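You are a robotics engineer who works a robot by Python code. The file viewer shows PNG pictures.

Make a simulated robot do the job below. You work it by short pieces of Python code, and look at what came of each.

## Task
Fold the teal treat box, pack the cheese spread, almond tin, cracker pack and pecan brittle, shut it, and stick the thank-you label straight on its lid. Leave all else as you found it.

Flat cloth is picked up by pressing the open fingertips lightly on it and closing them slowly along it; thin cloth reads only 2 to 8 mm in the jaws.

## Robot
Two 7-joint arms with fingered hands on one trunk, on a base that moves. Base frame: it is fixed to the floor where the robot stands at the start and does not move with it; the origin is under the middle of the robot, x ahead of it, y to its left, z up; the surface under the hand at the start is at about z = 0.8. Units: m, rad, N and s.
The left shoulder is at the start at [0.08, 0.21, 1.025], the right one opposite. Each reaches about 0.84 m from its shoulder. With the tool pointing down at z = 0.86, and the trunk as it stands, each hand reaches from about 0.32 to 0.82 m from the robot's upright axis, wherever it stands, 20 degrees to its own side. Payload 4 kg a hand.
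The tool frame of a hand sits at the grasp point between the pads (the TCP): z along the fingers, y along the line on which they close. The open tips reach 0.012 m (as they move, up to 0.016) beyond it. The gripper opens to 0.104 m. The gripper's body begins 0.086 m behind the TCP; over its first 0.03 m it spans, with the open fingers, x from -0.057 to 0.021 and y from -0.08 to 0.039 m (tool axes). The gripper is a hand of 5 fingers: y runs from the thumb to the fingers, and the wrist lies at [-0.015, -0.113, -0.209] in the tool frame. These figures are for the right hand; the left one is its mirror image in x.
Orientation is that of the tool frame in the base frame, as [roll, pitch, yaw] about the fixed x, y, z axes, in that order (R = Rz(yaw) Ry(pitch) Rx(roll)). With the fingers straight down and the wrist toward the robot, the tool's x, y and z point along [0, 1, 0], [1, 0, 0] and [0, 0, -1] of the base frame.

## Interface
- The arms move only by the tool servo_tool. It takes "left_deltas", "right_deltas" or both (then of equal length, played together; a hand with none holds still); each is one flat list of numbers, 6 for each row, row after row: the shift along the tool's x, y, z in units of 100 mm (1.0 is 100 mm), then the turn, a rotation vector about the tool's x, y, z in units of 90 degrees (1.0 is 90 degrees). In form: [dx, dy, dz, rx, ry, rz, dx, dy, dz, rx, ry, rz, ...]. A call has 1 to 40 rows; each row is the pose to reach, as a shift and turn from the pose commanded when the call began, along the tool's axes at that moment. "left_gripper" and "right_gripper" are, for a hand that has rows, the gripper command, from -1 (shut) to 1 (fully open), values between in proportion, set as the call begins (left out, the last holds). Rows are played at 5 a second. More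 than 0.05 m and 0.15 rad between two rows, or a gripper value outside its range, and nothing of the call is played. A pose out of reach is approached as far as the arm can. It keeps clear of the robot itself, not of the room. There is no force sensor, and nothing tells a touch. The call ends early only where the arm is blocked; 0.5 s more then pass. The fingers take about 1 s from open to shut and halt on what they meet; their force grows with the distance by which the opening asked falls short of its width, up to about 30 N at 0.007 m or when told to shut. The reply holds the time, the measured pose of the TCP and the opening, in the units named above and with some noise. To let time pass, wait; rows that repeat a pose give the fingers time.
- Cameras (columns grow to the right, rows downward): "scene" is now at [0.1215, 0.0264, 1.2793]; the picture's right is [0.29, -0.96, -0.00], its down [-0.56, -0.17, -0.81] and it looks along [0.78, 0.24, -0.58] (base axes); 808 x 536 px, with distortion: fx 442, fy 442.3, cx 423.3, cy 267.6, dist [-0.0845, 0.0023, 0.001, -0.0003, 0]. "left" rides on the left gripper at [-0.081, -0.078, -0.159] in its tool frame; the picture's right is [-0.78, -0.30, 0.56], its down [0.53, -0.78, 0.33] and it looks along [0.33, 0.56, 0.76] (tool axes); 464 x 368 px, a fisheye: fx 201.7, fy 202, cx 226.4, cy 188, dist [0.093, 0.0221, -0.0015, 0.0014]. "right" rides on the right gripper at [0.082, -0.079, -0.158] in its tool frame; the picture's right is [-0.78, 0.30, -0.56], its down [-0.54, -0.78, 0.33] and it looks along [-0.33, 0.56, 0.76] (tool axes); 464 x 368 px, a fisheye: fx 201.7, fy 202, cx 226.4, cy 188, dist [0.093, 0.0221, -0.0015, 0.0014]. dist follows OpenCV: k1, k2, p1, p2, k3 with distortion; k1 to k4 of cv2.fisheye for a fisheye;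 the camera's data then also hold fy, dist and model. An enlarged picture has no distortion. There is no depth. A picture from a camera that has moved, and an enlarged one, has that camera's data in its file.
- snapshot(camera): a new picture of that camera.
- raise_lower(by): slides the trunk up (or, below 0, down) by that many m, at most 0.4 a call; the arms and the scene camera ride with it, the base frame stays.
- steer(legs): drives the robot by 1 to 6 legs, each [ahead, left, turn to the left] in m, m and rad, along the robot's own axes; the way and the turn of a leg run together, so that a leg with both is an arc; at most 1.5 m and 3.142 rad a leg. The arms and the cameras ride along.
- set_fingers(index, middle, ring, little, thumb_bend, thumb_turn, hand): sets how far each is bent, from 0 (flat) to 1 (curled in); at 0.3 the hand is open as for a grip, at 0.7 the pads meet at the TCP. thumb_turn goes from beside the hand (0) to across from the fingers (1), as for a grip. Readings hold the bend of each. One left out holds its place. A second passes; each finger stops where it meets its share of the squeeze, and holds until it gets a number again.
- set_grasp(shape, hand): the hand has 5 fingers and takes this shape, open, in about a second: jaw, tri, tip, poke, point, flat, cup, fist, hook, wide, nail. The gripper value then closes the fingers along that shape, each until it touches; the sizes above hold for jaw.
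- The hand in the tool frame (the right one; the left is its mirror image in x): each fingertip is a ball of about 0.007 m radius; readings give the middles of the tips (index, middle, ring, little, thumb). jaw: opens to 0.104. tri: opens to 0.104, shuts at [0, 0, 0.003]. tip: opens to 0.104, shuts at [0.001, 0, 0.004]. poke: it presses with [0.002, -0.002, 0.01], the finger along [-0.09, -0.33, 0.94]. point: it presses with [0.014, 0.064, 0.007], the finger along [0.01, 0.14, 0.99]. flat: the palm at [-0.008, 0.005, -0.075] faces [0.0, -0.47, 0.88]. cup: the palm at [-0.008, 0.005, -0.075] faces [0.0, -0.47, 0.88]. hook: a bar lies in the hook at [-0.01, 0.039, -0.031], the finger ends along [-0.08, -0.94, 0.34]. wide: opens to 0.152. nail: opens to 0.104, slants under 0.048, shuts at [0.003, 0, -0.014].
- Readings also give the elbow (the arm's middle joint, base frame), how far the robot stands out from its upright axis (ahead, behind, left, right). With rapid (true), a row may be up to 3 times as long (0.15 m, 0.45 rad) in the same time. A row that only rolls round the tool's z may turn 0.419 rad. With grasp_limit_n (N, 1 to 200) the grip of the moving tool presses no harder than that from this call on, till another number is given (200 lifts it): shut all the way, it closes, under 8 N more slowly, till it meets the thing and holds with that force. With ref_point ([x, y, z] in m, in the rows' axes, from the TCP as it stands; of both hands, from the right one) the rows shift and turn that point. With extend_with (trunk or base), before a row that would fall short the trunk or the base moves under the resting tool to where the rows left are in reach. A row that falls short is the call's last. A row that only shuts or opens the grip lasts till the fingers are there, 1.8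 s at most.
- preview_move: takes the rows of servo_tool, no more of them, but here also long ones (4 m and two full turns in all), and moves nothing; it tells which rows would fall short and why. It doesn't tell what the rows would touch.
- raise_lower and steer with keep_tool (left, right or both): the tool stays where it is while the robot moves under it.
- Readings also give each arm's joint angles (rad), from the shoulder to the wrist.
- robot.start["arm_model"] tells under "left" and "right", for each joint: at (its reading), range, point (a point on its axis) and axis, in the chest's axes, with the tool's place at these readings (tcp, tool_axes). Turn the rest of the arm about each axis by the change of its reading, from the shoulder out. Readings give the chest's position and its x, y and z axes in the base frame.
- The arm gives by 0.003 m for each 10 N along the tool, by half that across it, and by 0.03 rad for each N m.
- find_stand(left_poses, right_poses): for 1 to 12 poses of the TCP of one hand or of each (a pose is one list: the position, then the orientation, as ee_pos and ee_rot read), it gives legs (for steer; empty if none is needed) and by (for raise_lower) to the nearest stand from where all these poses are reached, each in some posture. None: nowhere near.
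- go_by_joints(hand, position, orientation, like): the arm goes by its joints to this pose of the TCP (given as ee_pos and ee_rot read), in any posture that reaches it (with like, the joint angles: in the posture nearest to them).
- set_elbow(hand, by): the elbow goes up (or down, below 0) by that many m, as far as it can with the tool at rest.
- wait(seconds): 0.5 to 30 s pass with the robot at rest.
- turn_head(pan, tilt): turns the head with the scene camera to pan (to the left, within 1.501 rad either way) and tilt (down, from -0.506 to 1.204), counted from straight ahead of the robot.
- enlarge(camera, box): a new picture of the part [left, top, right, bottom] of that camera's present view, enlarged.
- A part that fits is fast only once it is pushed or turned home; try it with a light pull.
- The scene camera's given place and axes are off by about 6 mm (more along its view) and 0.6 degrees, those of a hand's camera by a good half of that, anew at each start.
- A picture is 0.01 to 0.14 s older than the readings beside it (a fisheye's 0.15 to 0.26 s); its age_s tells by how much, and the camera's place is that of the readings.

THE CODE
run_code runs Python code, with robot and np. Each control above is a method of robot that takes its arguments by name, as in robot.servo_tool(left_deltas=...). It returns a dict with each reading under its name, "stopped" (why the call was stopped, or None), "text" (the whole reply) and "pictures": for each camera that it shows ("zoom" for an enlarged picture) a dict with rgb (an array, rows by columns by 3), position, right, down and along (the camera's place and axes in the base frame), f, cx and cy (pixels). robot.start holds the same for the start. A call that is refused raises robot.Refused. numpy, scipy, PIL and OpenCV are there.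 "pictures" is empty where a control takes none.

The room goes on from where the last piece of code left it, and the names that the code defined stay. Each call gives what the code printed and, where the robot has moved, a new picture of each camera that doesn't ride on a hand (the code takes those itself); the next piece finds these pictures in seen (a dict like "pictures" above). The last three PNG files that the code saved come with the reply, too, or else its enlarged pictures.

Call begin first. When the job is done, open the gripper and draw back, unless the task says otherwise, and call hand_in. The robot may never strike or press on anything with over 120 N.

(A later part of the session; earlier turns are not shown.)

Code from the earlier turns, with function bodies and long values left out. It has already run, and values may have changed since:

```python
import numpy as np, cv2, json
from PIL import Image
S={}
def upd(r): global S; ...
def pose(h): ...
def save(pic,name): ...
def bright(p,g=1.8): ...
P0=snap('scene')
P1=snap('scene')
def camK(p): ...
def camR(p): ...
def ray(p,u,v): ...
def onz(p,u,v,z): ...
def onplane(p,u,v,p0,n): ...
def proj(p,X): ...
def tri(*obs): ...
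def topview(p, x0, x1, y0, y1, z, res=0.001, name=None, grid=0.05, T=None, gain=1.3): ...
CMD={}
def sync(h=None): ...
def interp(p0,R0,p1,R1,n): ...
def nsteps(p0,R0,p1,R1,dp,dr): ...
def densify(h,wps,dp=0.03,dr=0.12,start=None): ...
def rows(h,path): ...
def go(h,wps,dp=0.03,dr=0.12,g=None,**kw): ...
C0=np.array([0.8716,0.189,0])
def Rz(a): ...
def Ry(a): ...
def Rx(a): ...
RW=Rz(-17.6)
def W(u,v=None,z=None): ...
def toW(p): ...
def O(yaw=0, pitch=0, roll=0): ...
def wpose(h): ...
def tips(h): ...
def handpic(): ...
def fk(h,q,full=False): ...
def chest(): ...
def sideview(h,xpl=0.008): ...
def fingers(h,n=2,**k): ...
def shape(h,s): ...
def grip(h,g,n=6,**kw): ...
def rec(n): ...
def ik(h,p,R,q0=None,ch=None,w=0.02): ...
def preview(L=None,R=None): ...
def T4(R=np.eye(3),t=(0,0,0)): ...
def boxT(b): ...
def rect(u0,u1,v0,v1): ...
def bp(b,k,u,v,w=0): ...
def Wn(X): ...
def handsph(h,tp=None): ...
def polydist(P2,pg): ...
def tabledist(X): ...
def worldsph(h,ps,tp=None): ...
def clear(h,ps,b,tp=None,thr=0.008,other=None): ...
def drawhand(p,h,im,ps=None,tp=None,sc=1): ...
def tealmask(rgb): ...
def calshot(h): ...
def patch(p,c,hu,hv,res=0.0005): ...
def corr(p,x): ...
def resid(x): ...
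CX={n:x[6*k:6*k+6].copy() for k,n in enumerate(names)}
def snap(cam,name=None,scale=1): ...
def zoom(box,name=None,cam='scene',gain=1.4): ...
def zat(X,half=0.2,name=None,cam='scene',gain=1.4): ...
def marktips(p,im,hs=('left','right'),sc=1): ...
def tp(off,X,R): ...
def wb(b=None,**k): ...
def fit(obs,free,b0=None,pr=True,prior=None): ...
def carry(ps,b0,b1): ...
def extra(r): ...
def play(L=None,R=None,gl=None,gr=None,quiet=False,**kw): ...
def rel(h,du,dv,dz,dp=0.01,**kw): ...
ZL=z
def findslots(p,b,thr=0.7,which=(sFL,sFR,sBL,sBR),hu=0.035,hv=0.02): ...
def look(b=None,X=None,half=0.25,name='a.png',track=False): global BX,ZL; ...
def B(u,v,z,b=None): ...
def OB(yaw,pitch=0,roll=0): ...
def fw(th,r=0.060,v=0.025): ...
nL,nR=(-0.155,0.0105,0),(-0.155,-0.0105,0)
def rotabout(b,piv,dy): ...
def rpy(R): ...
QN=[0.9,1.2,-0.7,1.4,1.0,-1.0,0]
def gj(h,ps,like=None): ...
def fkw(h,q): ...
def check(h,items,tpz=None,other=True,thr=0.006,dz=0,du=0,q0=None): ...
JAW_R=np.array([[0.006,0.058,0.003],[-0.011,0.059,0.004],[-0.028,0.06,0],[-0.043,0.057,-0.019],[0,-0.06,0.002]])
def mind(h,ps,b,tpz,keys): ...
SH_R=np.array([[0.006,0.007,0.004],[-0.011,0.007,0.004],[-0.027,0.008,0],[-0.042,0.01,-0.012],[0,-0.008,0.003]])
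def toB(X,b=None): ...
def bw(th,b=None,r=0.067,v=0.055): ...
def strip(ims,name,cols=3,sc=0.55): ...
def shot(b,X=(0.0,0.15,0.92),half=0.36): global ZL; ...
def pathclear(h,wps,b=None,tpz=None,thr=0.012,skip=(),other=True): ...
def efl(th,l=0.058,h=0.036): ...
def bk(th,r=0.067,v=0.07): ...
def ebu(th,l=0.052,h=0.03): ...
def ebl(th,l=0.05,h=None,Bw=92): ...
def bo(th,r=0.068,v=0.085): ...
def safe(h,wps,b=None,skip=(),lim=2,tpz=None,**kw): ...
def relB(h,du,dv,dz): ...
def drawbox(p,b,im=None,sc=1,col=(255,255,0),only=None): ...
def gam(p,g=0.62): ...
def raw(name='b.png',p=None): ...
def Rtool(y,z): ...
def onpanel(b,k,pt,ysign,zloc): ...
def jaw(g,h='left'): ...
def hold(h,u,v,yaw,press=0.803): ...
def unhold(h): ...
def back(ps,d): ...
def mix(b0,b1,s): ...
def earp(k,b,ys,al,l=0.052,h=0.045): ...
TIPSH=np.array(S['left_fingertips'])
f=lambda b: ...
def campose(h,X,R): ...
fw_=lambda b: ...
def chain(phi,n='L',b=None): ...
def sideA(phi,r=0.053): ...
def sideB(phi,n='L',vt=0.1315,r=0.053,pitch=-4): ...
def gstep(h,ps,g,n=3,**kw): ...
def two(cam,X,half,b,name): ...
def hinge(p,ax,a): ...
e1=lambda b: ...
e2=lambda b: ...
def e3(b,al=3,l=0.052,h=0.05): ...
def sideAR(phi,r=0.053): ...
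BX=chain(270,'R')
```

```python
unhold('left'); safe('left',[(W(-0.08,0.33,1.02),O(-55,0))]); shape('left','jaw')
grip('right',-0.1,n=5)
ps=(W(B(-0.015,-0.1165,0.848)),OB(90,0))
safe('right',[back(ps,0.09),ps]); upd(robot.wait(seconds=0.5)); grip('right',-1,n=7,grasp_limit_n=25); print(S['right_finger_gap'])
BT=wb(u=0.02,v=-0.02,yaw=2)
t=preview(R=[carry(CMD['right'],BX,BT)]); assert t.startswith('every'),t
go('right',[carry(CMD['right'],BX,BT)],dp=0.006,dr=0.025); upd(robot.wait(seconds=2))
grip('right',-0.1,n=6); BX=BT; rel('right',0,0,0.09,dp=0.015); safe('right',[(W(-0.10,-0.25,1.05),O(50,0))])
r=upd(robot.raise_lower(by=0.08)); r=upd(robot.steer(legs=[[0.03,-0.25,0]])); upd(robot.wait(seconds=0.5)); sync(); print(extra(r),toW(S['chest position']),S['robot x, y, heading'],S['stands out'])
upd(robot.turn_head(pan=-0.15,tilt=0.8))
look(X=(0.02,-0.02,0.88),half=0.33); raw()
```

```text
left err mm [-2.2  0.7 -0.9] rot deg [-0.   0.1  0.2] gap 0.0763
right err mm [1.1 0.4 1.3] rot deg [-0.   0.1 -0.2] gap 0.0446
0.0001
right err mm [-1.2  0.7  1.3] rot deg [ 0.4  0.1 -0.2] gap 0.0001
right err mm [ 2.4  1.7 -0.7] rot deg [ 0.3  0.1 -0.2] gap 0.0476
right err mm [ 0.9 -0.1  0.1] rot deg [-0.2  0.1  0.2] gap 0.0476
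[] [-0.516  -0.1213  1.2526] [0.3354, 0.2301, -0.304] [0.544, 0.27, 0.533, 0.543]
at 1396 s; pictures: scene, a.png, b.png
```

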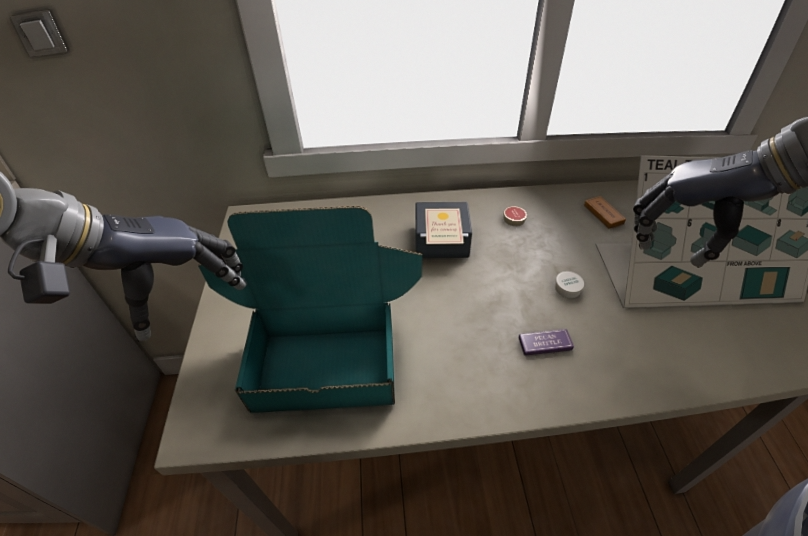

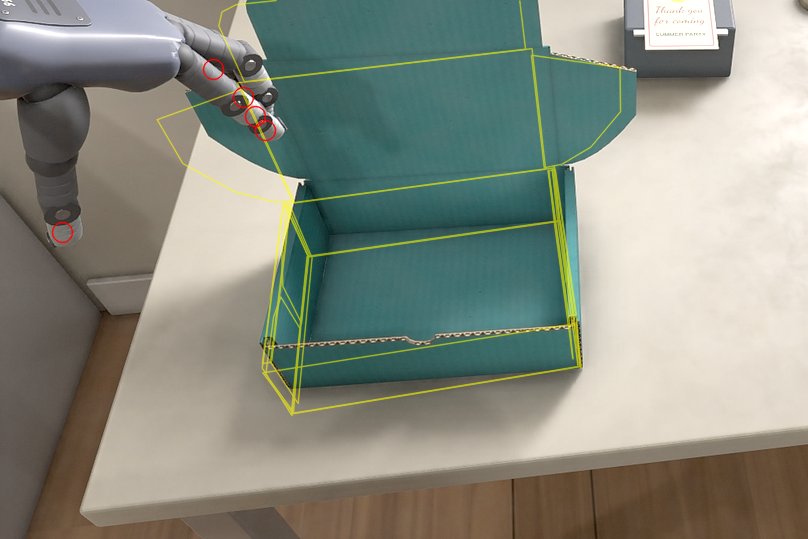

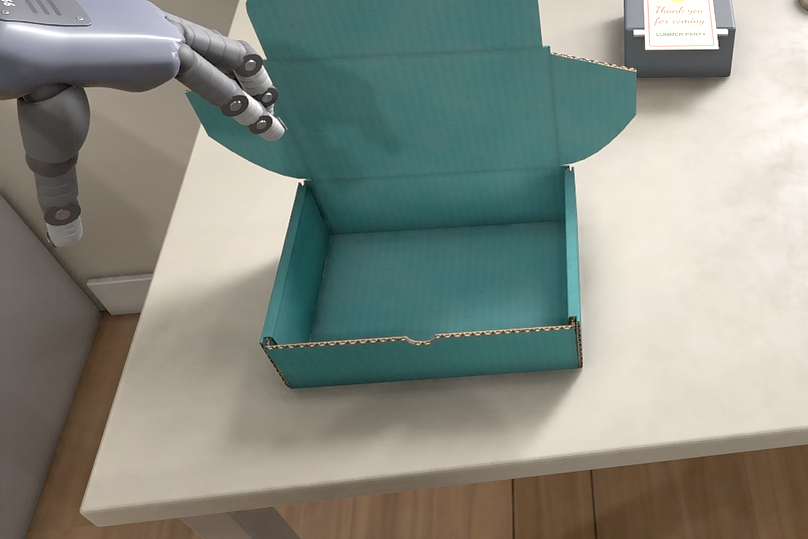

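```python
BX=fit([(ZL,'base',(-0.079,0.1215,-0.0015),(290,388)),(ZL,'base',(-0.079,-0.1215,-0.0015),(582,368)),(ZL,'F',nL,(404,338)),(ZL,'F',nR,(436,336)),(ZL,'sL',(-0.078,0.2,0),(261,344)),(ZL,'sR',(-0.078,-0.2,0),(578,322)),(ZL,'sR',(0.078,-0.2,0),(572,167)),(ZL,'sL',(0.078,0.2,0),(300,182)),(ZL,'wR',(0.273,-0.179,0),(636,70)),(ZL,'lid',(0.304,-0.11,0),(549,46)),(ZL,'base',(0.0767,0.112),(329,235))],['u','v','yaw','F','B','sL','sR'],BX)
rel('right',-0.12,0,0.03,dp=0.03); upd(robot.turn_head(pan=-0.4,tilt=0.75))
ZI=zat((0.22,-0.52,0.81),0.33); Image.fromarray(gam(ZI,0.9)).save('a.png')
def topW(p,u0,u1,v0,v1,z,res,name=None,grid=0.02,gain=1.0): return topview(p,u0,u1,v0,v1,z,res,name,grid,T=(C0,np.radians(-17.6)),gain=gain)
topW(ZI,-0.05,0.52,-0.82,-0.2,0.8,0.0007,'b.png',0.05);
```

```text
{'u': 0.0297, 'v': -0.0257, 'yaw': -3.5261, 'F': 87.576, 'B': 88.145, 'sL': 90.2067, 'sR': 88.6806} res [-1.  6.  0.  4.  2. -0. -2.  0.  0. -2. -0. -2.  0. -2. -0. -1.  0.  0. -1. -0.  2.  0.]
right err mm [-1.2  0.9  2.3] rot deg [ 0.1 -0.2  0. ] gap 0.0476
at 1398 s; pictures: scene, a.png, b.png
```

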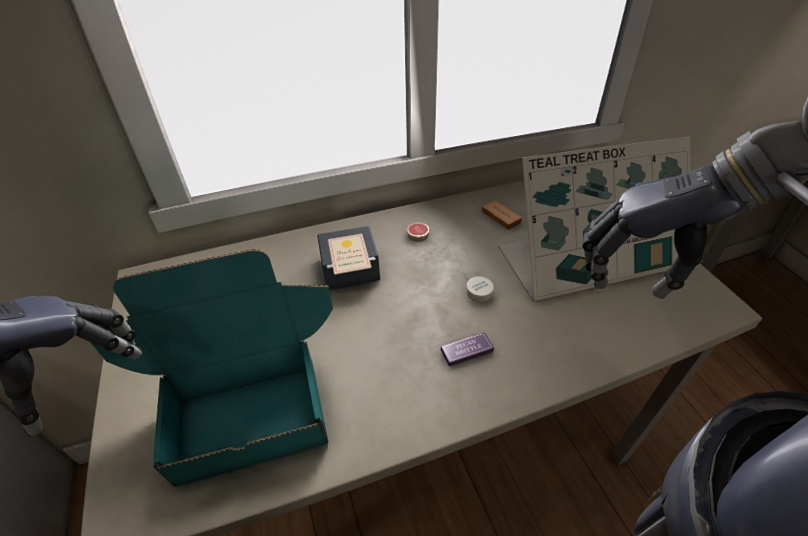

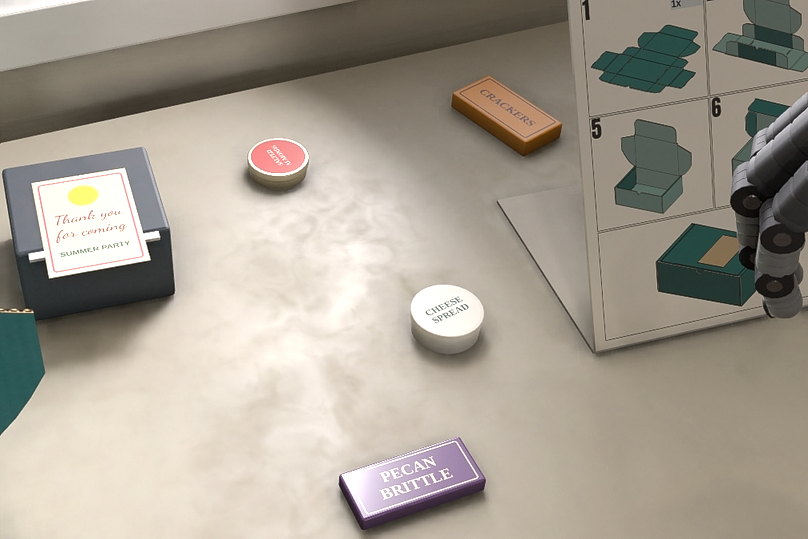

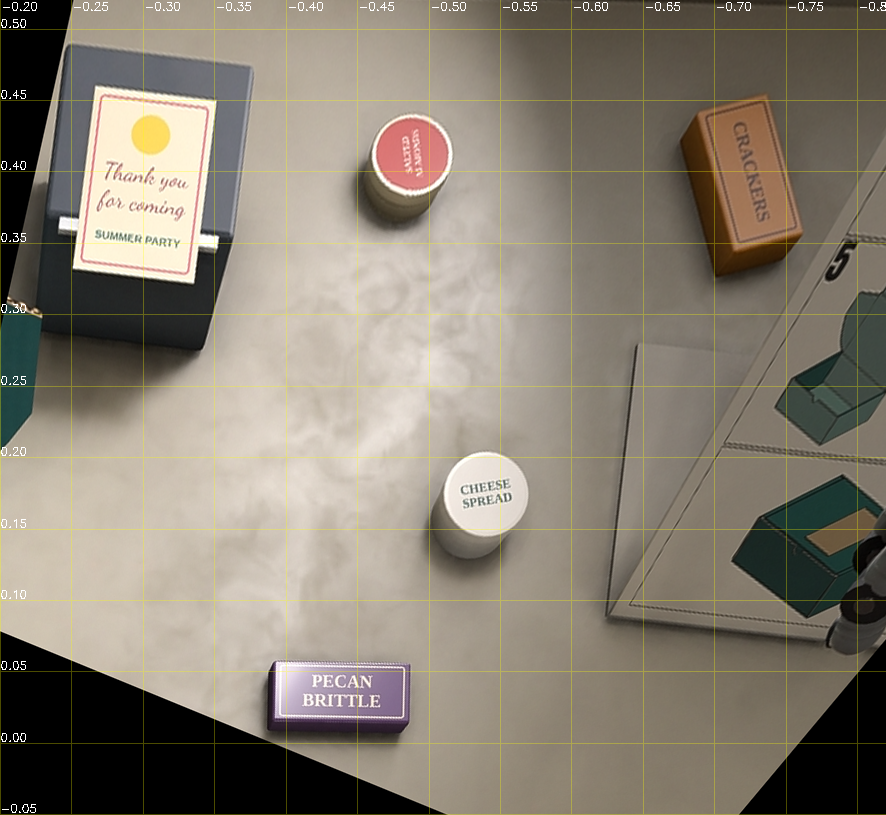

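```python
P0c,P1c=corr(P0,CX['scene']),corr(P1,CX['scene']); PS=snap('scene')
CARD=np.array([toW(tri((P0c,*a),(P1c,*b))[0]) for a,b in [((541,235),(534,287)),((557,81),(556,164)),((779,101),(742,191)),((756,260),(708,316))]]); print(CARD)
def height(p,top,bot):
    X=onz(p,*bot,0.8); o,d=ray(p,*top); t=((X-o)[:2]@d[:2])/(d[:2]@d[:2]); return toW(X),(o+t*d)[2]-0.8
print('crk',height(ZI,(526,141),(526,156)),'brit',height(ZI,(363,519),(364,531)),'disp',height(ZI,(171,228),(174,295)))
print('crk top',[toW(onz(ZI,*uv,0.818)).round(4) for uv in [(452,94),(488,75),(562,124),(526,141)]])
print('brit top',[toW(onz(ZI,*uv,0.813)).round(4) for uv in [(340,474),(459,436),(486,477),(363,519)]])
print('cheese',toW(onz(ZI,446.5,310.5,0.822)),'almond',toW(onz(ZI,278,157,0.816)))
print('disp',[toW(onz(ZI,*uv,0.875)).round(3) for uv in [(2,169),(146,147),(171,228),(16,255)]])
_clear0=clear
def cardd(X):
    e1=CARD[3]-CARD[0]; e2=CARD[1]-CARD[0]; L1=np.linalg.norm(e1); e1/=L1; e2=e2-e1*(e1@e2); L2=np.linalg.norm(e2); e2/=L2
    q=(X-CARD[0])@np.array([e1,e2,np.cross(e1,e2)]).T; return np.linalg.norm(q-np.clip(q,[0,0,0],[L1,L2,0]),axis=1)
def boxd(X,c,yaw,half):
    q=np.abs((X-np.array(c))@Rz(yaw))-np.array(half); return np.linalg.norm(np.maximum(q,0),axis=1)+np.minimum(q.max(1),0)
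OBST={'disp':((0.335,-0.283,0.8375),-5,(0.056,0.06,0.0375))}
def clear(h,ps,b,tp=None,thr=0.008,other=None):
    res=_clear0(h,ps,b,tp,thr,other); X,r,nm=worldsph(h,ps,tp)
    for k,d in [('card',cardd(X)-r-0.012)]+[(k,boxd(X,*v)-r) for k,v in OBST.items()]:
        for n in set(nm[d<thr]): res[str(n)+'-'+k]=round(float(d[nm==n].min())*1000)
    return res
def armclear(h,q=None,ch=None):
    c,Rc=ch or chest(); _,_,pts,_=fk(h,q if q is not None else S[h+'_joint angles'],True); P=((pts@Rc.T+c)-C0)@RW
    X=np.vstack([np.linspace(P[1],P[3],8),np.linspace(P[3],P[5],8)]); return dict(card=round(float(cardd(X).min())-0.055,3),table=round(float(tabledist(X).min())-0.055,3))
```

```text
[[ 0.0846 -0.6252  0.8083]
 [ 0.2363 -0.6399  1.0639]
 [ 0.1849 -1.0538  1.0685]
 [ 0.0487 -1.0517  0.796 ]]
crk (array([ 0.3251, -0.7032,  0.8   ]), np.float64(0.017103380732380158)) brit (array([ 0.0077, -0.3879,  0.8   ]), np.float64(0.013809155516322558)) disp (array([ 0.2739, -0.3405,  0.8   ]), np.float64(0.07313867657194106))
crk top [array([ 0.4173, -0.6725,  0.818 ]), array([ 0.4325, -0.7208,  0.818 ]), array([ 0.3355, -0.7455,  0.818 ]), array([ 0.3255, -0.7006,  0.818 ])]
brit top [array([ 0.0489, -0.388 ,  0.813 ]), array([ 0.0471, -0.4809,  0.813 ]), array([ 0.0079, -0.4811,  0.813 ]), array([ 0.0089, -0.387 ,  0.813 ])]
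cheese [ 0.1552 -0.5271  0.822 ] almond [ 0.3919 -0.4804  0.816 ]
disp [array([ 0.393, -0.237,  0.875]), array([ 0.376, -0.355,  0.875]), array([ 0.271, -0.342,  0.875]), array([ 0.286, -0.224,  0.875])]
at 1398 s; pictures: none, as the robot has not moved
```

```python
import inspect
p=snap('scene','a.png',1.5)
```

```text
at 1398 s; pictures: a.png
```

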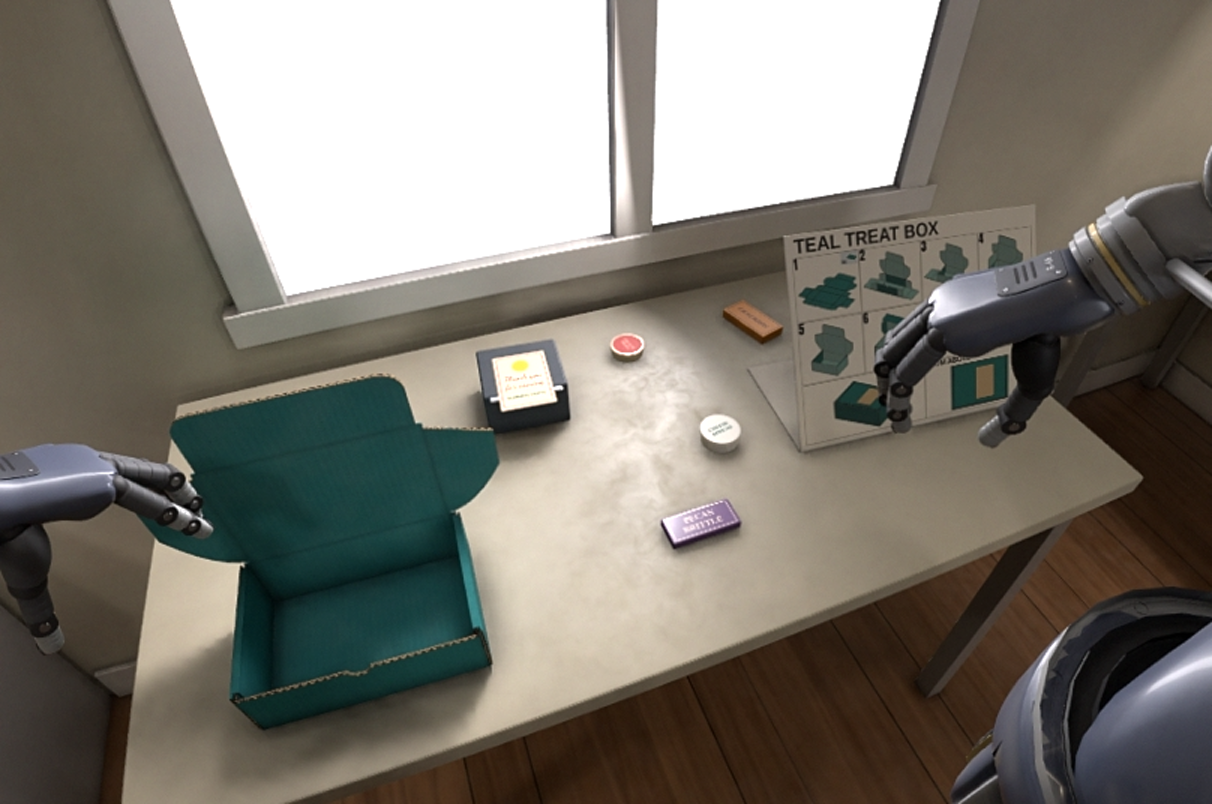

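```python
print(TIPSH.keys() if isinstance(TIPSH,dict) else TIPSH); print(QN); print(JAW_R,SH_R)
z=zat((0.2,-0.5,0.81),0.28,'a.png')
```

```text
[[-0.002   0.0047  0.0041]
 [ 0.0095 -0.0038 -0.0557]
 [ 0.025  -0.0064 -0.0616]
 [ 0.0367 -0.0063 -0.0681]
 [ 0.0022 -0.0048  0.0034]]
[0.9, 1.2, -0.7, 1.4, 1.0, -1.0, 0]
[[ 0.006  0.058  0.003]
 [-0.011  0.059  0.004]
 [-0.028  0.06   0.   ]
 [-0.043  0.057 -0.019]
 [ 0.    -0.06   0.002]] [[ 0.006  0.007  0.004]
 [-0.011  0.007  0.004]
 [-0.027  0.008  0.   ]
 [-0.042  0.01  -0.012]
 [ 0.    -0.008  0.003]]
at 1398 s; pictures: a.png
```

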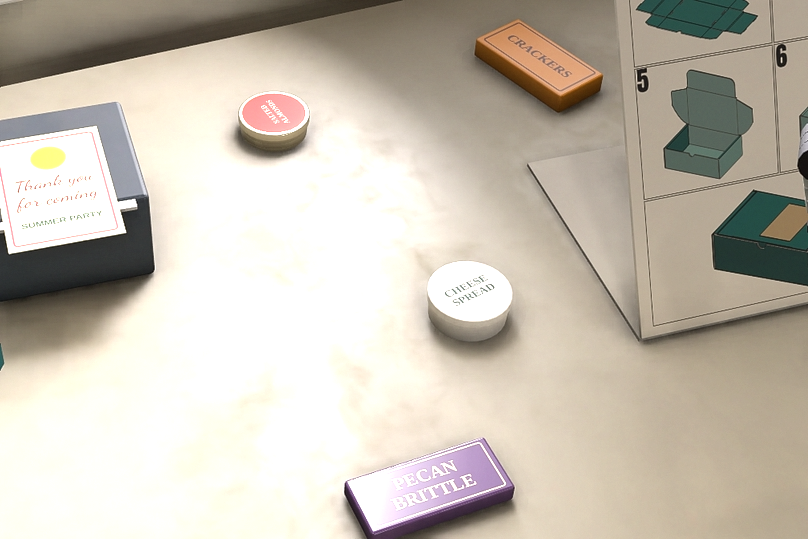

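```python
print(toW(chest()[0]))
OBST['cheese']=((0.155,-0.527,0.811),0,(0.0285,0.0285,0.011))
OBST['almond']=((0.392,-0.480,0.808),0,(0.028,0.028,0.008))
OBST['crack']=((0.378,-0.710,0.8085),15,(0.0485,0.0245,0.0085))
OBST['brit']=((0.028,-0.434,0.807),90,(0.0465,0.02,0.007))
def chk(h,items,stand,tpz=None,thr=0.008):
    # stand: (u,v,z,heading deg in W)
    c=W(stand[0],stand[1],stand[2]); Rc=RW@Rz(stand[3]); q=QN
    for lab,ps in items:
        q,e,pts=ik(h,ps[0],ps[1],q,(c,Rc)); print(lab,'ik %.3f'%e,q.round(1),'elb',toW(pts[3]).round(2),armclear(h,q,(c,Rc)),clear(h,ps,BX,tpz,thr,None))
for st in [(-0.45,-0.25,1.15,0),(-0.42,-0.25,1.2,0),(-0.42,-0.2,1.15,0),(-0.42,-0.2,1.1,0)]:
    print(st)
    chk('right',[('cheese',(W(0.155,-0.527,0.815),O(0))),('cheese30',(W(0.155,-0.527,0.815),O(20))),('box',(W(B(0.0,0.06,0.818)),OB(0))),('box20',(W(B(0.0,0.05,0.818)),OB(20))),('box90',(W(B(0.0,0.04,0.818)),OB(90))),('up',(W(B(0.0,0.0,0.95)),OB(0)))],st,jaw(0.2,'right'))
```

```text
[-0.5165 -0.1201  1.2517]
(-0.45, -0.25, 1.15, 0)
cheese ik 0.000 [ 0.8  0.8 -1.1  1.4  0.6 -1.2  0.3] elb [-0.23 -0.63  0.94] {'card': 0.12, 'table': 0.11} {'m-table': 4, 't-table': 5, 'i-table': 5, 'r-table': 8, 'm-cheese': 3, 't-cheese': 3, 'i-cheese': 2, 'r-cheese': 4}
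cheese30 ik 0.000 [ 0.8  0.9 -1.1  1.3  0.9 -1.1 -0.2] elb [-0.23 -0.64  0.96] {'card': 0.093, 'table': 0.12} {'m-table': 4, 't-table': 5, 'i-table': 5, 'r-table': 8, 'm-cheese': 4, 't-cheese': 0, 'i-cheese': -2}
box ik 0.000 [-0.9  1.3 -1.   0.4  0.3 -1.3  1.4] elb [-0.17 -0.26  1.05] {'card': 0.45, 'table': 0.172} {'m-base': 4, 't-base': 5, 'i-base': 5, 'r-base': 8, 'm-table': 7, 't-table': 8, 'i-table': 8}
box20 ik 0.000 [-0.6  1.2 -1.1  0.7  0.4 -1.2  1.1] elb [-0.14 -0.31  1.02] {'card': 0.383, 'table': 0.166} {'m-base': 4, 't-base': 5, 'i-base': 5, 'r-base': 8, 'r-B': 7, 'm-table': 7, 't-table': 8, 'i-table': 8}
box90 ik 0.000 [-0.5  1.2 -1.   0.6  1.2 -1.  -0.7] elb [-0.12 -0.35  1.02] {'card': 0.344, 'table': 0.166} {'m-base': 4, 't-base': 5, 'i-base': 5, 'r-base': 8, 'm-eBL': 8, 'm-bL': 1, 'r-bL': 5, 'm-table': 7, 't-table': 8, 'i-table': 8}
up ik 0.000 [-0.6  1.3 -1.1  1.   0.4 -1.7  1.3] elb [-0.12 -0.32  1.07] {'card': 0.385, 'table': 0.217} {}
(-0.42, -0.25, 1.2, 0)
cheese ik 0.000 [ 0.9  0.7 -1.1  1.4  0.5 -1.1  0.2] elb [-0.24 -0.61  0.96] {'card': 0.12, 'table': 0.126} {'m-table': 4, 't-table': 5, 'i-table': 5, 'r-table': 8, 'm-cheese': 3, 't-cheese': 3, 'i-cheese': 2, 'r-cheese': 4}
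cheese30 ik 0.000 [ 0.9  0.8 -1.1  1.3  0.8 -1.  -0.2] elb [-0.24 -0.63  0.98] {'card': 0.093, 'table': 0.137} {'m-table': 4, 't-table': 5, 'i-table': 5, 'r-table': 8, 'm-cheese': 4, 't-cheese': 0, 'i-cheese': -2}
box ik 0.000 [-0.9  1.2 -1.   0.4  0.3 -1.3  1.5] elb [-0.16 -0.26  1.07] {'card': 0.449, 'table': 0.172} {'m-base': 4, 't-base': 5, 'i-base': 5, 'r-base': 8, 'm-table': 7, 't-table': 8, 'i-table': 8}
box20 ik 0.000 [-0.7  1.1 -1.1  0.8  0.3 -1.2  1.2] elb [-0.13 -0.32  1.04] {'card': 0.382, 'table': 0.172} {'m-base': 4, 't-base': 5, 'i-base': 5, 'r-base': 8, 'r-B': 7, 'm-table': 7, 't-table': 8, 'i-table': 8}
box90 ik 0.000 [-0.5  1.1 -1.   0.7  1.2 -0.9 -0.6] elb [-0.1  -0.36  1.04] {'card': 0.335, 'table': 0.172} {'m-base': 4, 't-base': 5, 'i-base': 5, 'r-base': 8, 'm-eBL': 8, 'm-bL': 1, 'r-bL': 5, 'm-table': 7, 't-table': 8, 'i-table': 8}
up ik 0.000 [-0.6  1.2 -1.1  1.   0.3 -1.7  1.4] elb [-0.1  -0.32  1.08] {'card': 0.376, 'table': 0.228} {}
(-0.42, -0.2, 1.15, 0)
cheese ik 0.000 [ 1.   0.8 -1.1  1.4  0.6 -1.2  0.1] elb [-0.24 -0.59  0.94] {'card': 0.12, 'table': 0.105} {'m-table': 4, 't-table': 5, 'i-table': 5, 'r-table': 8, 'm-cheese': 3, 't-cheese': 3, 'i-cheese': 2, 'r-cheese': 4}
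cheese30 ik 0.000 [ 1.   0.9 -1.1  1.3  1.  -1.2 -0.3] elb [-0.24 -0.61  0.95] {'card': 0.093, 'table': 0.115} {'m-table': 4, 't-table': 5, 'i-table': 5, 'r-table': 8, 'm-cheese': 4, 't-cheese': 0, 'i-cheese': -2}
box ik 0.000 [-0.6  1.1 -1.1  0.9  0.2 -1.5  1.4] elb [-0.12 -0.27  1.  ] {'card': 0.397, 'table': 0.145} {'m-base': 4, 't-base': 5, 'i-base': 5, 'r-base': 8, 'm-table': 7, 't-table': 8, 'i-table': 8}
box20 ik 0.000 [-0.4  1.  -1.1  1.1  0.3 -1.4  1.1] elb [-0.11 -0.32  0.99] {'card': 0.347, 'table': 0.131} {'m-base': 4, 't-base': 5, 'i-base': 5, 'r-base': 8, 'r-B': 7, 'm-table': 7, 't-table': 8, 'i-table': 8}
box90 ik 0.000 [-0.2  1.1 -1.1  1.   1.2 -1.  -0.5] elb [-0.09 -0.37  1.  ] {'card': 0.3, 'table': 0.142} {'m-base': 4, 't-base': 5, 'i-base': 5, 'r-base': 8, 'm-eBL': 8, 'm-bL': 1, 'r-bL': 5, 'm-table': 7, 't-table': 8, 'i-table': 8}
up ik 0.000 [-0.4  1.2 -1.1  1.3  0.4 -1.9  1.4] elb [-0.08 -0.31  1.04] {'card': 0.359, 'table': 0.189} {}
(-0.42, -0.2, 1.1, 0)
cheese ik 0.000 [ 1.   0.9 -1.   1.5  0.7 -1.3  0.2] elb [-0.23 -0.61  0.91] {'card': 0.12, 'table': 0.078} {'m-table': 4, 't-table': 5, 'i-table': 5, 'r-table': 8, 'm-cheese': 3, 't-cheese': 3, 'i-cheese': 2, 'r-cheese': 4}
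cheese30 ik 0.000 [ 1.   1.  -1.   1.4  1.  -1.3 -0.3] elb [-0.23 -0.62  0.92] {'card': 0.093, 'table': 0.087} {'m-table': 4, 't-table': 5, 'i-table': 5, 'r-table': 8, 'm-cheese': 4, 't-cheese': 0, 'i-cheese': -2}
box ik 0.000 [-0.6  1.2 -1.1  1.   0.3 -1.6  1.4] elb [-0.11 -0.27  0.97] {'card': 0.383, 'table': 0.119} {'m-base': 4, 't-base': 5, 'i-base': 5, 'r-base': 8, 'm-table': 7, 't-table': 8, 'i-table': 8}
box20 ik 0.000 [-0.4  1.1 -1.1  1.2  0.4 -1.5  1.1] elb [-0.09 -0.31  0.96] {'card': 0.334, 'table': 0.104} {'m-base': 4, 't-base': 5, 'i-base': 5, 'r-base': 8, 'r-B': 7, 'm-table': 7, 't-table': 8, 'i-table': 8}
box90 ik 0.000 [-0.2  1.1 -1.1  1.1  1.2 -1.1 -0.4] elb [-0.08 -0.37  0.97] {'card': 0.283, 'table': 0.111} {'m-base': 4, 't-base': 5, 'i-base': 5, 'r-base': 8, 'm-eBL': 8, 'm-bL': 1, 'r-bL': 5, 'm-table': 7, 't-table': 8, 'i-table': 8}
up ik 0.000 [-0.4  1.4 -1.1  1.3  0.5 -1.9  1.4] elb [-0.07 -0.31  1.03] {'card': 0.354, 'table': 0.177} {}
at 1398 s; pictures: none, as the robot has not moved
```

```python
def stand():
    c,Rc=chest(); x=RW.T@Rc[:,0]; return toW(c).round(3),round(float(np.degrees(np.arctan2(x[1],x[0]))),1)
def goto(u,v,hd=0,**kw):
    x,y,th=S['robot x, y, heading']; c,Rc=chest(); off=Rz(np.degrees(-th))@(c-np.array([x,y,0])); tht=np.radians(hd-17.6)
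    tgt=W(u,v,0)-Rz(np.degrees(tht))@np.array([off[0],off[1],0]); d=Rz(np.degrees(-th))@(tgt-np.array([x,y,0])); dth=tht-th
    legs=[[float(d[0]),float(d[1]),0.0]]
    if abs(dth)>0.03: legs.append([0,0,float(dth)])
    else: legs[0][2]=float(dth)
    r=upd(robot.steer(legs=legs,**kw)); upd(robot.wait(seconds=0.5)); sync(); print(r['stopped'],extra(r),stand())
def trunk(z,**kw):
    r=upd(robot.raise_lower(by=float(z-chest()[0][2]),**kw)); upd(robot.wait(seconds=0.5)); sync(); print(r['stopped'],extra(r),stand())
def head(pan,tilt): upd(robot.turn_head(pan=pan,tilt=tilt))
sync()
safe('left',[(W(-0.2,0.22,1.10),O(-20))])
goto(-0.44,-0.19,0)
trunk(1.2)
shape('right','tri'); print(S['right_fingertips'],S['right_finger_gap'])
print(wpose('left')[0],wpose('right')[0])
```

```text
left err mm [ 1.1  0.9 -0.1] rot deg [-0.  -0.  -0.2] gap 0.0988
None [] (array([-0.441, -0.19 ,  1.253]), -0.0)
None [] (array([-0.441, -0.191,  1.201]), -0.0)
[[0.009, 0.0561, 0.0042], [-0.0086, 0.0595, 0.0036], [-0.0255, -0.007, -0.0559], [-0.0362, -0.0074, -0.0629], [-0.0006, -0.059, 0.0013]] 0.0964
[-0.1219  0.1503  1.0461] [-0.1128 -0.5649  1.1084]
at 1407 s; pictures: scene
```

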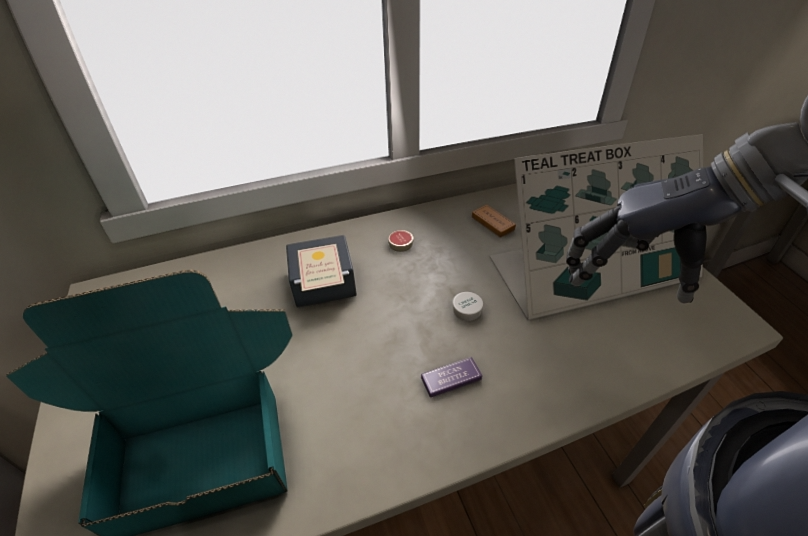

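```python
TRI_R=np.array(S['right_fingertips'])
safe('right',[(W(0.03,-0.50,1.02),O(20)),(W(0.14,-0.52,0.90),O(0))])
print(S['right_joint angles'],armclear('right'))
def circ(p,im,c,r,z,sc=1,col=(0,255,255)):
    a=np.linspace(0,2*np.pi,40); P=np.array([W(c[0]+r*np.cos(t),c[1]+r*np.sin(t),z) for t in a]); q=proj(p,P)*sc
    for x,y in q: cv2.circle(im,(int(round(x)),int(round(y))),1,col,-1)
    return im
def rect(p,im,c,yaw,half,z,sc=1,col=(0,255,255)):
    P=np.array([W(*(np.array([c[0],c[1],z])+Rz(yaw)@np.array([a*half[0],b*half[1],0]))) for a,b in((1,1),(1,-1),(-1,-1),(-1,1))]); q=proj(p,P)*sc
    cv2.polylines(im,[np.round(q*16).astype(np.int32)],True,col,1,cv2.LINE_AA,4); return im
z1=zat((0.155,-0.527,0.815),0.08,cam='right'); z2=zat((0.155,-0.527,0.815),0.1)
i1=circ(z1,np.ascontiguousarray(bright(z1,1.2)),(0.155,-0.527),0.0285,0.822); i2=circ(z2,np.ascontiguousarray(bright(z2,1.2)),(0.155,-0.527),0.0285,0.822)
Image.fromarray(i1).save('a.png'); Image.fromarray(i2).save('b.png')
```

```text
right err mm [-0.9  0.  -1.2] rot deg [-0.1  0.3  0.1] gap 0.0964
[1.051, 1.037, -1.281, 1.464, 0.817, -1.145, 0.295] {'card': 0.177, 'table': 0.208}
at 1416 s; pictures: scene, a.png, b.png
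```

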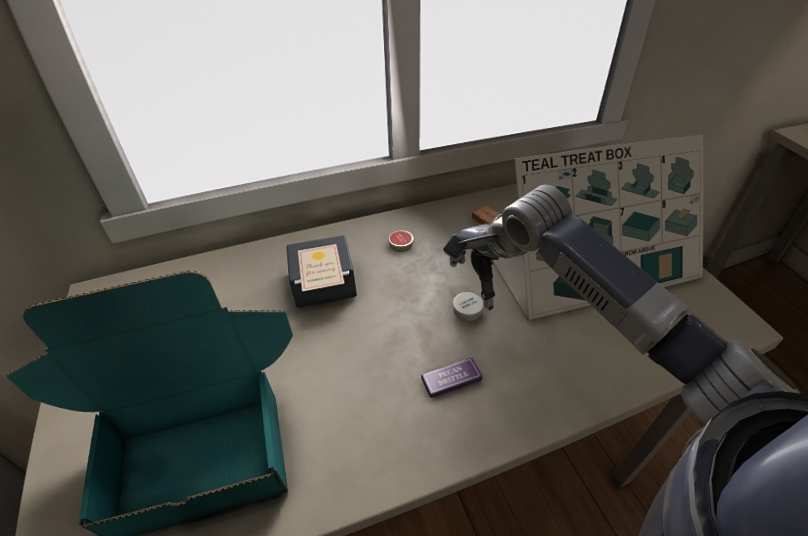

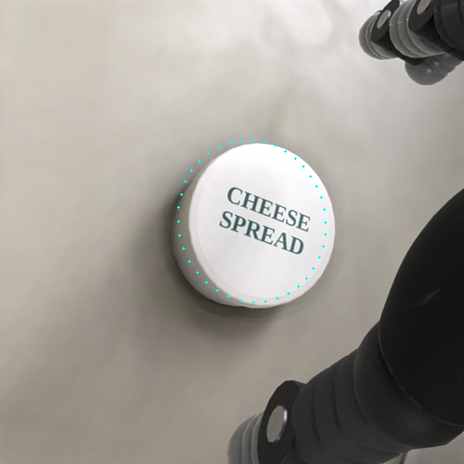

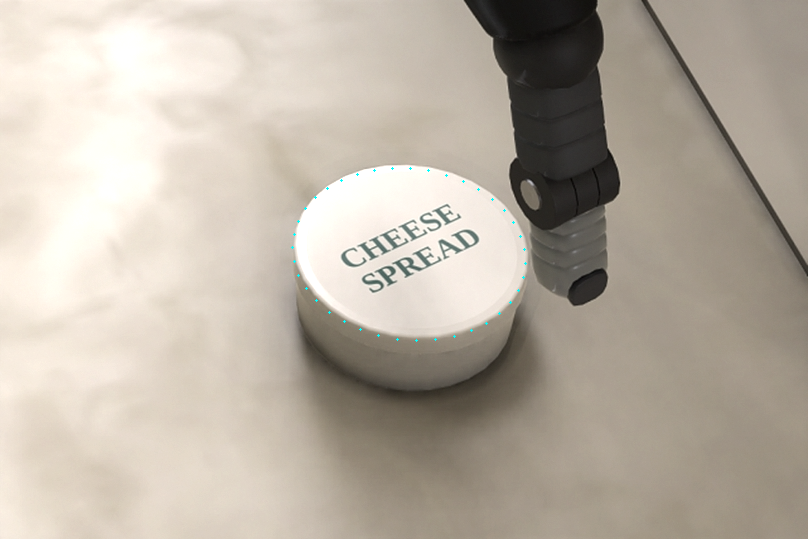

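```python
X,e=tri((z1,263,223),(z2,411,249)); ch=toW(X); print(ch,e)
del OBST['cheese']
cu,cv=ch[0],ch[1]
grip('right',0.7,n=3)
safe('right',[(W(cu,cv,0.86),O(0)),(W(cu,cv,0.8165),O(0))],dp=0.012)
grip('right',-1,n=6,grasp_limit_n=8)
print(S['right_finger_gap'],S['right_fingertips']); z1=zat((cu,cv,0.815),0.08,'a.png',cam='right')
```

```text
[ 0.1545 -0.5287  0.8232] [0.0012, 0.0012]
clear {'m-table': (5, 5), 't-table': (5, 5), 'i-table': (3, 5)}
right err mm [-1.   1.1  0.6] rot deg [-0.1  0.3  0.1] gap 0.0895
0.0629 [[0.0092, 0.0449, 0.0067], [-0.0087, 0.0348, 0.0038], [-0.0241, -0.0057, -0.0641], [-0.0355, -0.0073, -0.0691], [0.0007, -0.0307, 0.0031]]
at 1424 s; pictures: scene, a.png
```

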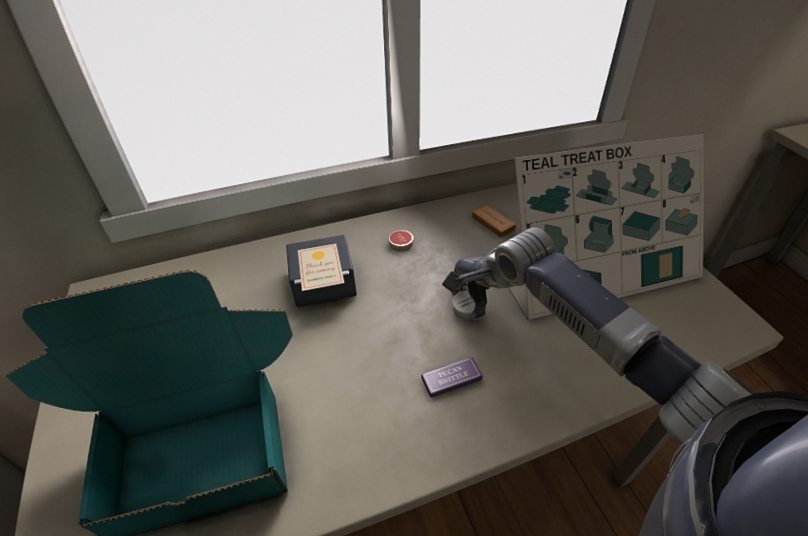

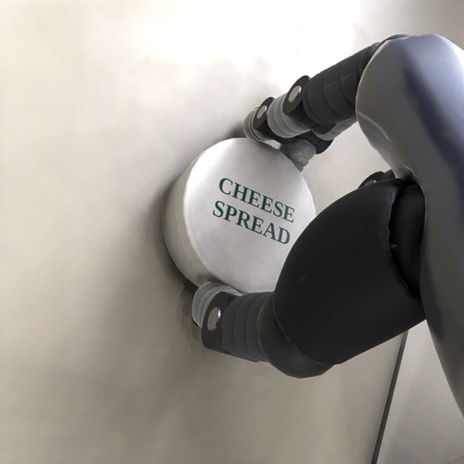

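```python
grip('right',-1,n=6,grasp_limit_n=10)
print(S['right_finger_gap'],S['right_fingertips'],S['right_bend']); z1=zat((cu,cv,0.815),0.08,'a.png',cam='right'); z2=zat((cu,cv,0.815),0.08,'b.png')
```

```text
0.0619 [[0.0081, 0.0418, 0.0063], [-0.0087, 0.0348, 0.0038], [-0.0246, -0.0043, -0.066], [-0.037, -0.0061, -0.0711], [0.0002, -0.0305, 0.003]] [0.39, 0.49, 1.0, 1.0, 0.52, 1.0]
at 1426 s; pictures: scene, a.png, b.png
```

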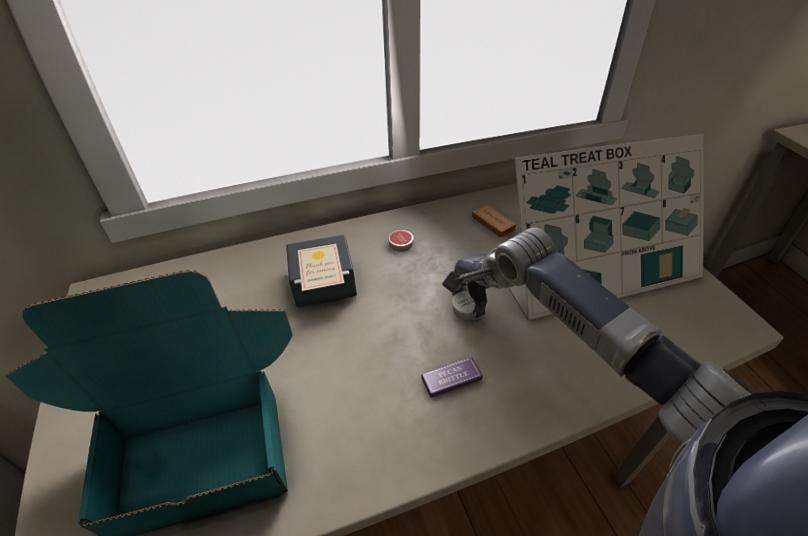

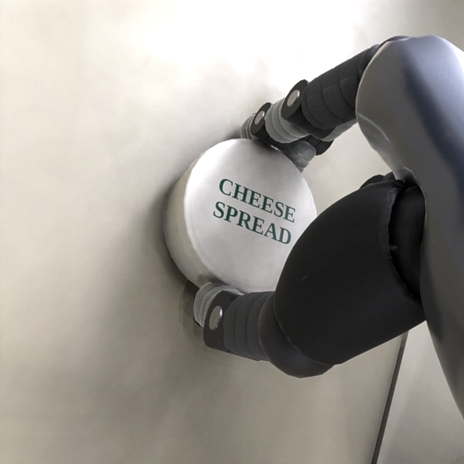

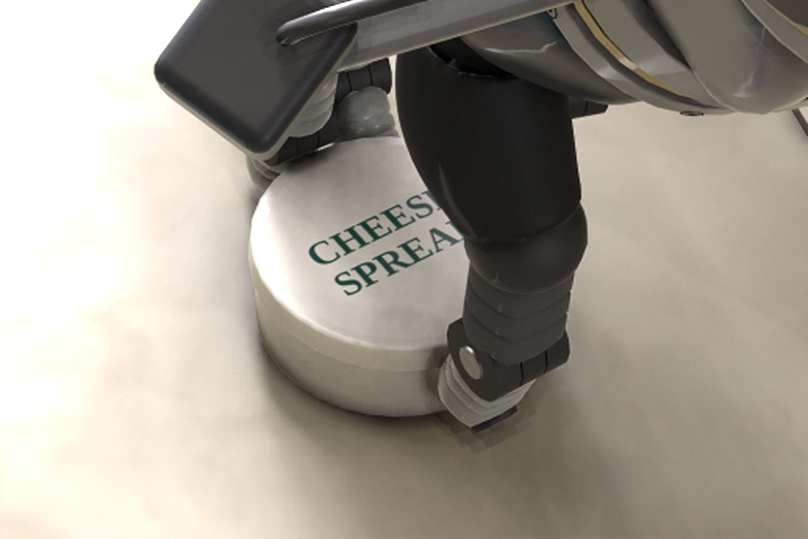

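```python
rel('right',0,0,0.03,dp=0.006)
print(S['right_finger_gap'],S['right_fingertips'],S['right_bend']); z1=zat((cu,cv,0.845),0.08,'a.png',cam='right'); z2=zat((cu,cv,0.84),0.08,'b.png')
```

```text
right err mm [1.6 0.2 1.6] rot deg [-0.1  0.3  0.1] gap 0.0616
0.0616 [[0.0081, 0.0418, 0.0063], [-0.0087, 0.0348, 0.0038], [-0.0246, -0.0043, -0.066], [-0.037, -0.0061, -0.0711], [0.0002, -0.0305, 0.003]] [0.39, 0.49, 1.0, 1.0, 0.52, 1.0]
at 1427 s; pictures: scene, a.png, b.png
```

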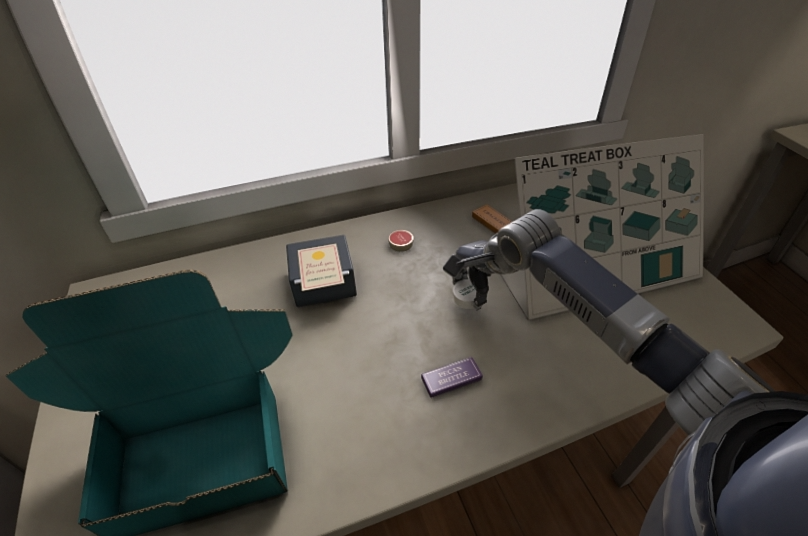

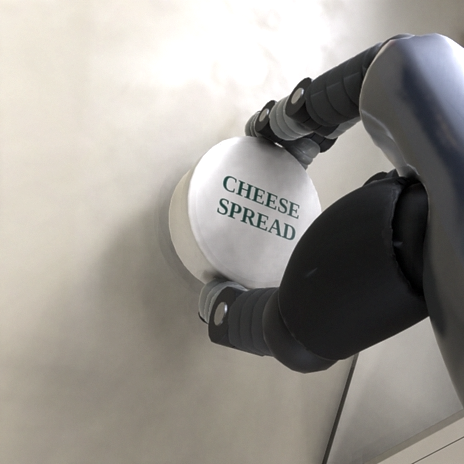

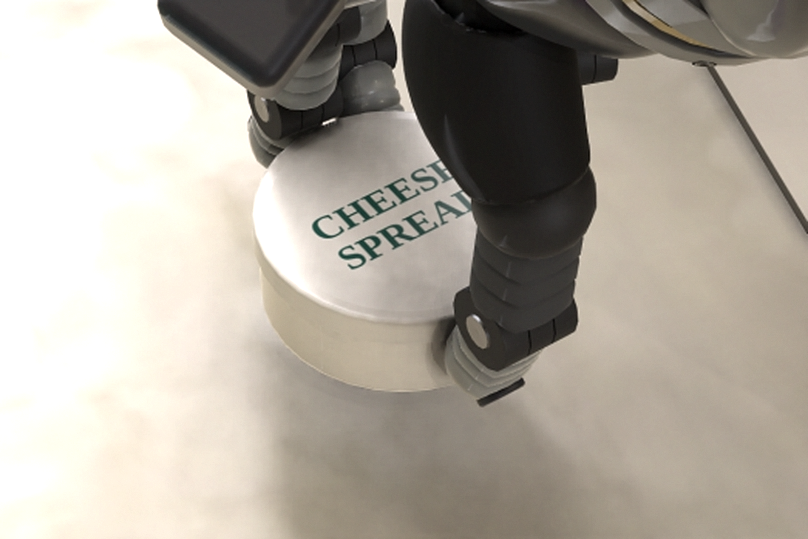

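```python
safe('right',[(W(0.12,-0.50,0.95),O(0)),(W(0.0,-0.25,0.96),OB(5)),(W(B(0.0,0.05,0.95)),OB(10)),(W(B(0.004,0.05,0.90)),OB(10))],dp=0.025)
head(0.15,0.9)
look(X=B(0,0,0.85),half=0.2); z1=snap('right'); Image.fromarray(drawbox(z1,BX,sc=2)).save('b.png'); print(S['right_joint angles'],S['right_finger_gap'])
```

```text
clear {'cam-other.i': (-7, 47), 'm-lid': (7, 49)}
Traceback (most recent call last):
  File "code120", line 1, in <module>
    safe('right',[(W(0.12,-0.50,0.95),O(0)),(W(0.0,-0.25,0.96),OB(5)),(W(B(0.0,0.05,0.95)),OB(10)),(W(B(0.004,0.05,0.90)),OB(10))],dp=0.025)
    ~~~~^^^^^^^^^^^^^^^^^^^^^^^^^^^^^^^^^^^^^^^^^^^^^^^^^^^^^^^^^^^^^^^^^^^^^^^^^^^^^^^^^^^^^^^^^^^^^^^^^^^^^^^^^^^^^^^^^^^^^^^^^^^^^^^^^^^^
  File "code69", line 6, in safe
    if bad: raise RuntimeError('collision %s'%bad)
            ^^^^^^^^^^^^^^^^^^^^^^^^^^^^^^^^^^^^^^
RuntimeError: collision {'cam-other.i': (-7, 47)}
at 1427 s; pictures: none, as the robot has not moved
```

```python
safe('left',[(W(-0.14,0.32,1.06),O(-15))])
safe('right',[(W(0.12,-0.50,0.95),O(0)),(W(0.0,-0.25,0.96),OB(5)),(W(B(0.0,0.05,0.95)),OB(10)),(W(B(0.002,0.05,0.90)),OB(10))],dp=0.025)
head(0.15,0.9)
look(X=B(0,0,0.85),half=0.2); z1=snap('right'); Image.fromarray(drawbox(z1,BX,sc=2)).save('b.png'); print(S['right_joint angles'],S['right_finger_gap'])
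```

```text
left err mm [-1.7 -0.7  0.7] rot deg [-0.2  0.  -0.3] gap 0.0988
clear {'m-lid': (9, 48)}
right err mm [-1.  -2.4  0.7] rot deg [-0.   0.   0.1] gap 0.0623
[-0.414, 1.187, -1.272, 1.098, 0.466, -1.477, 1.328] 0.0623
at 1439 s; pictures: scene, a.png, b.png
```

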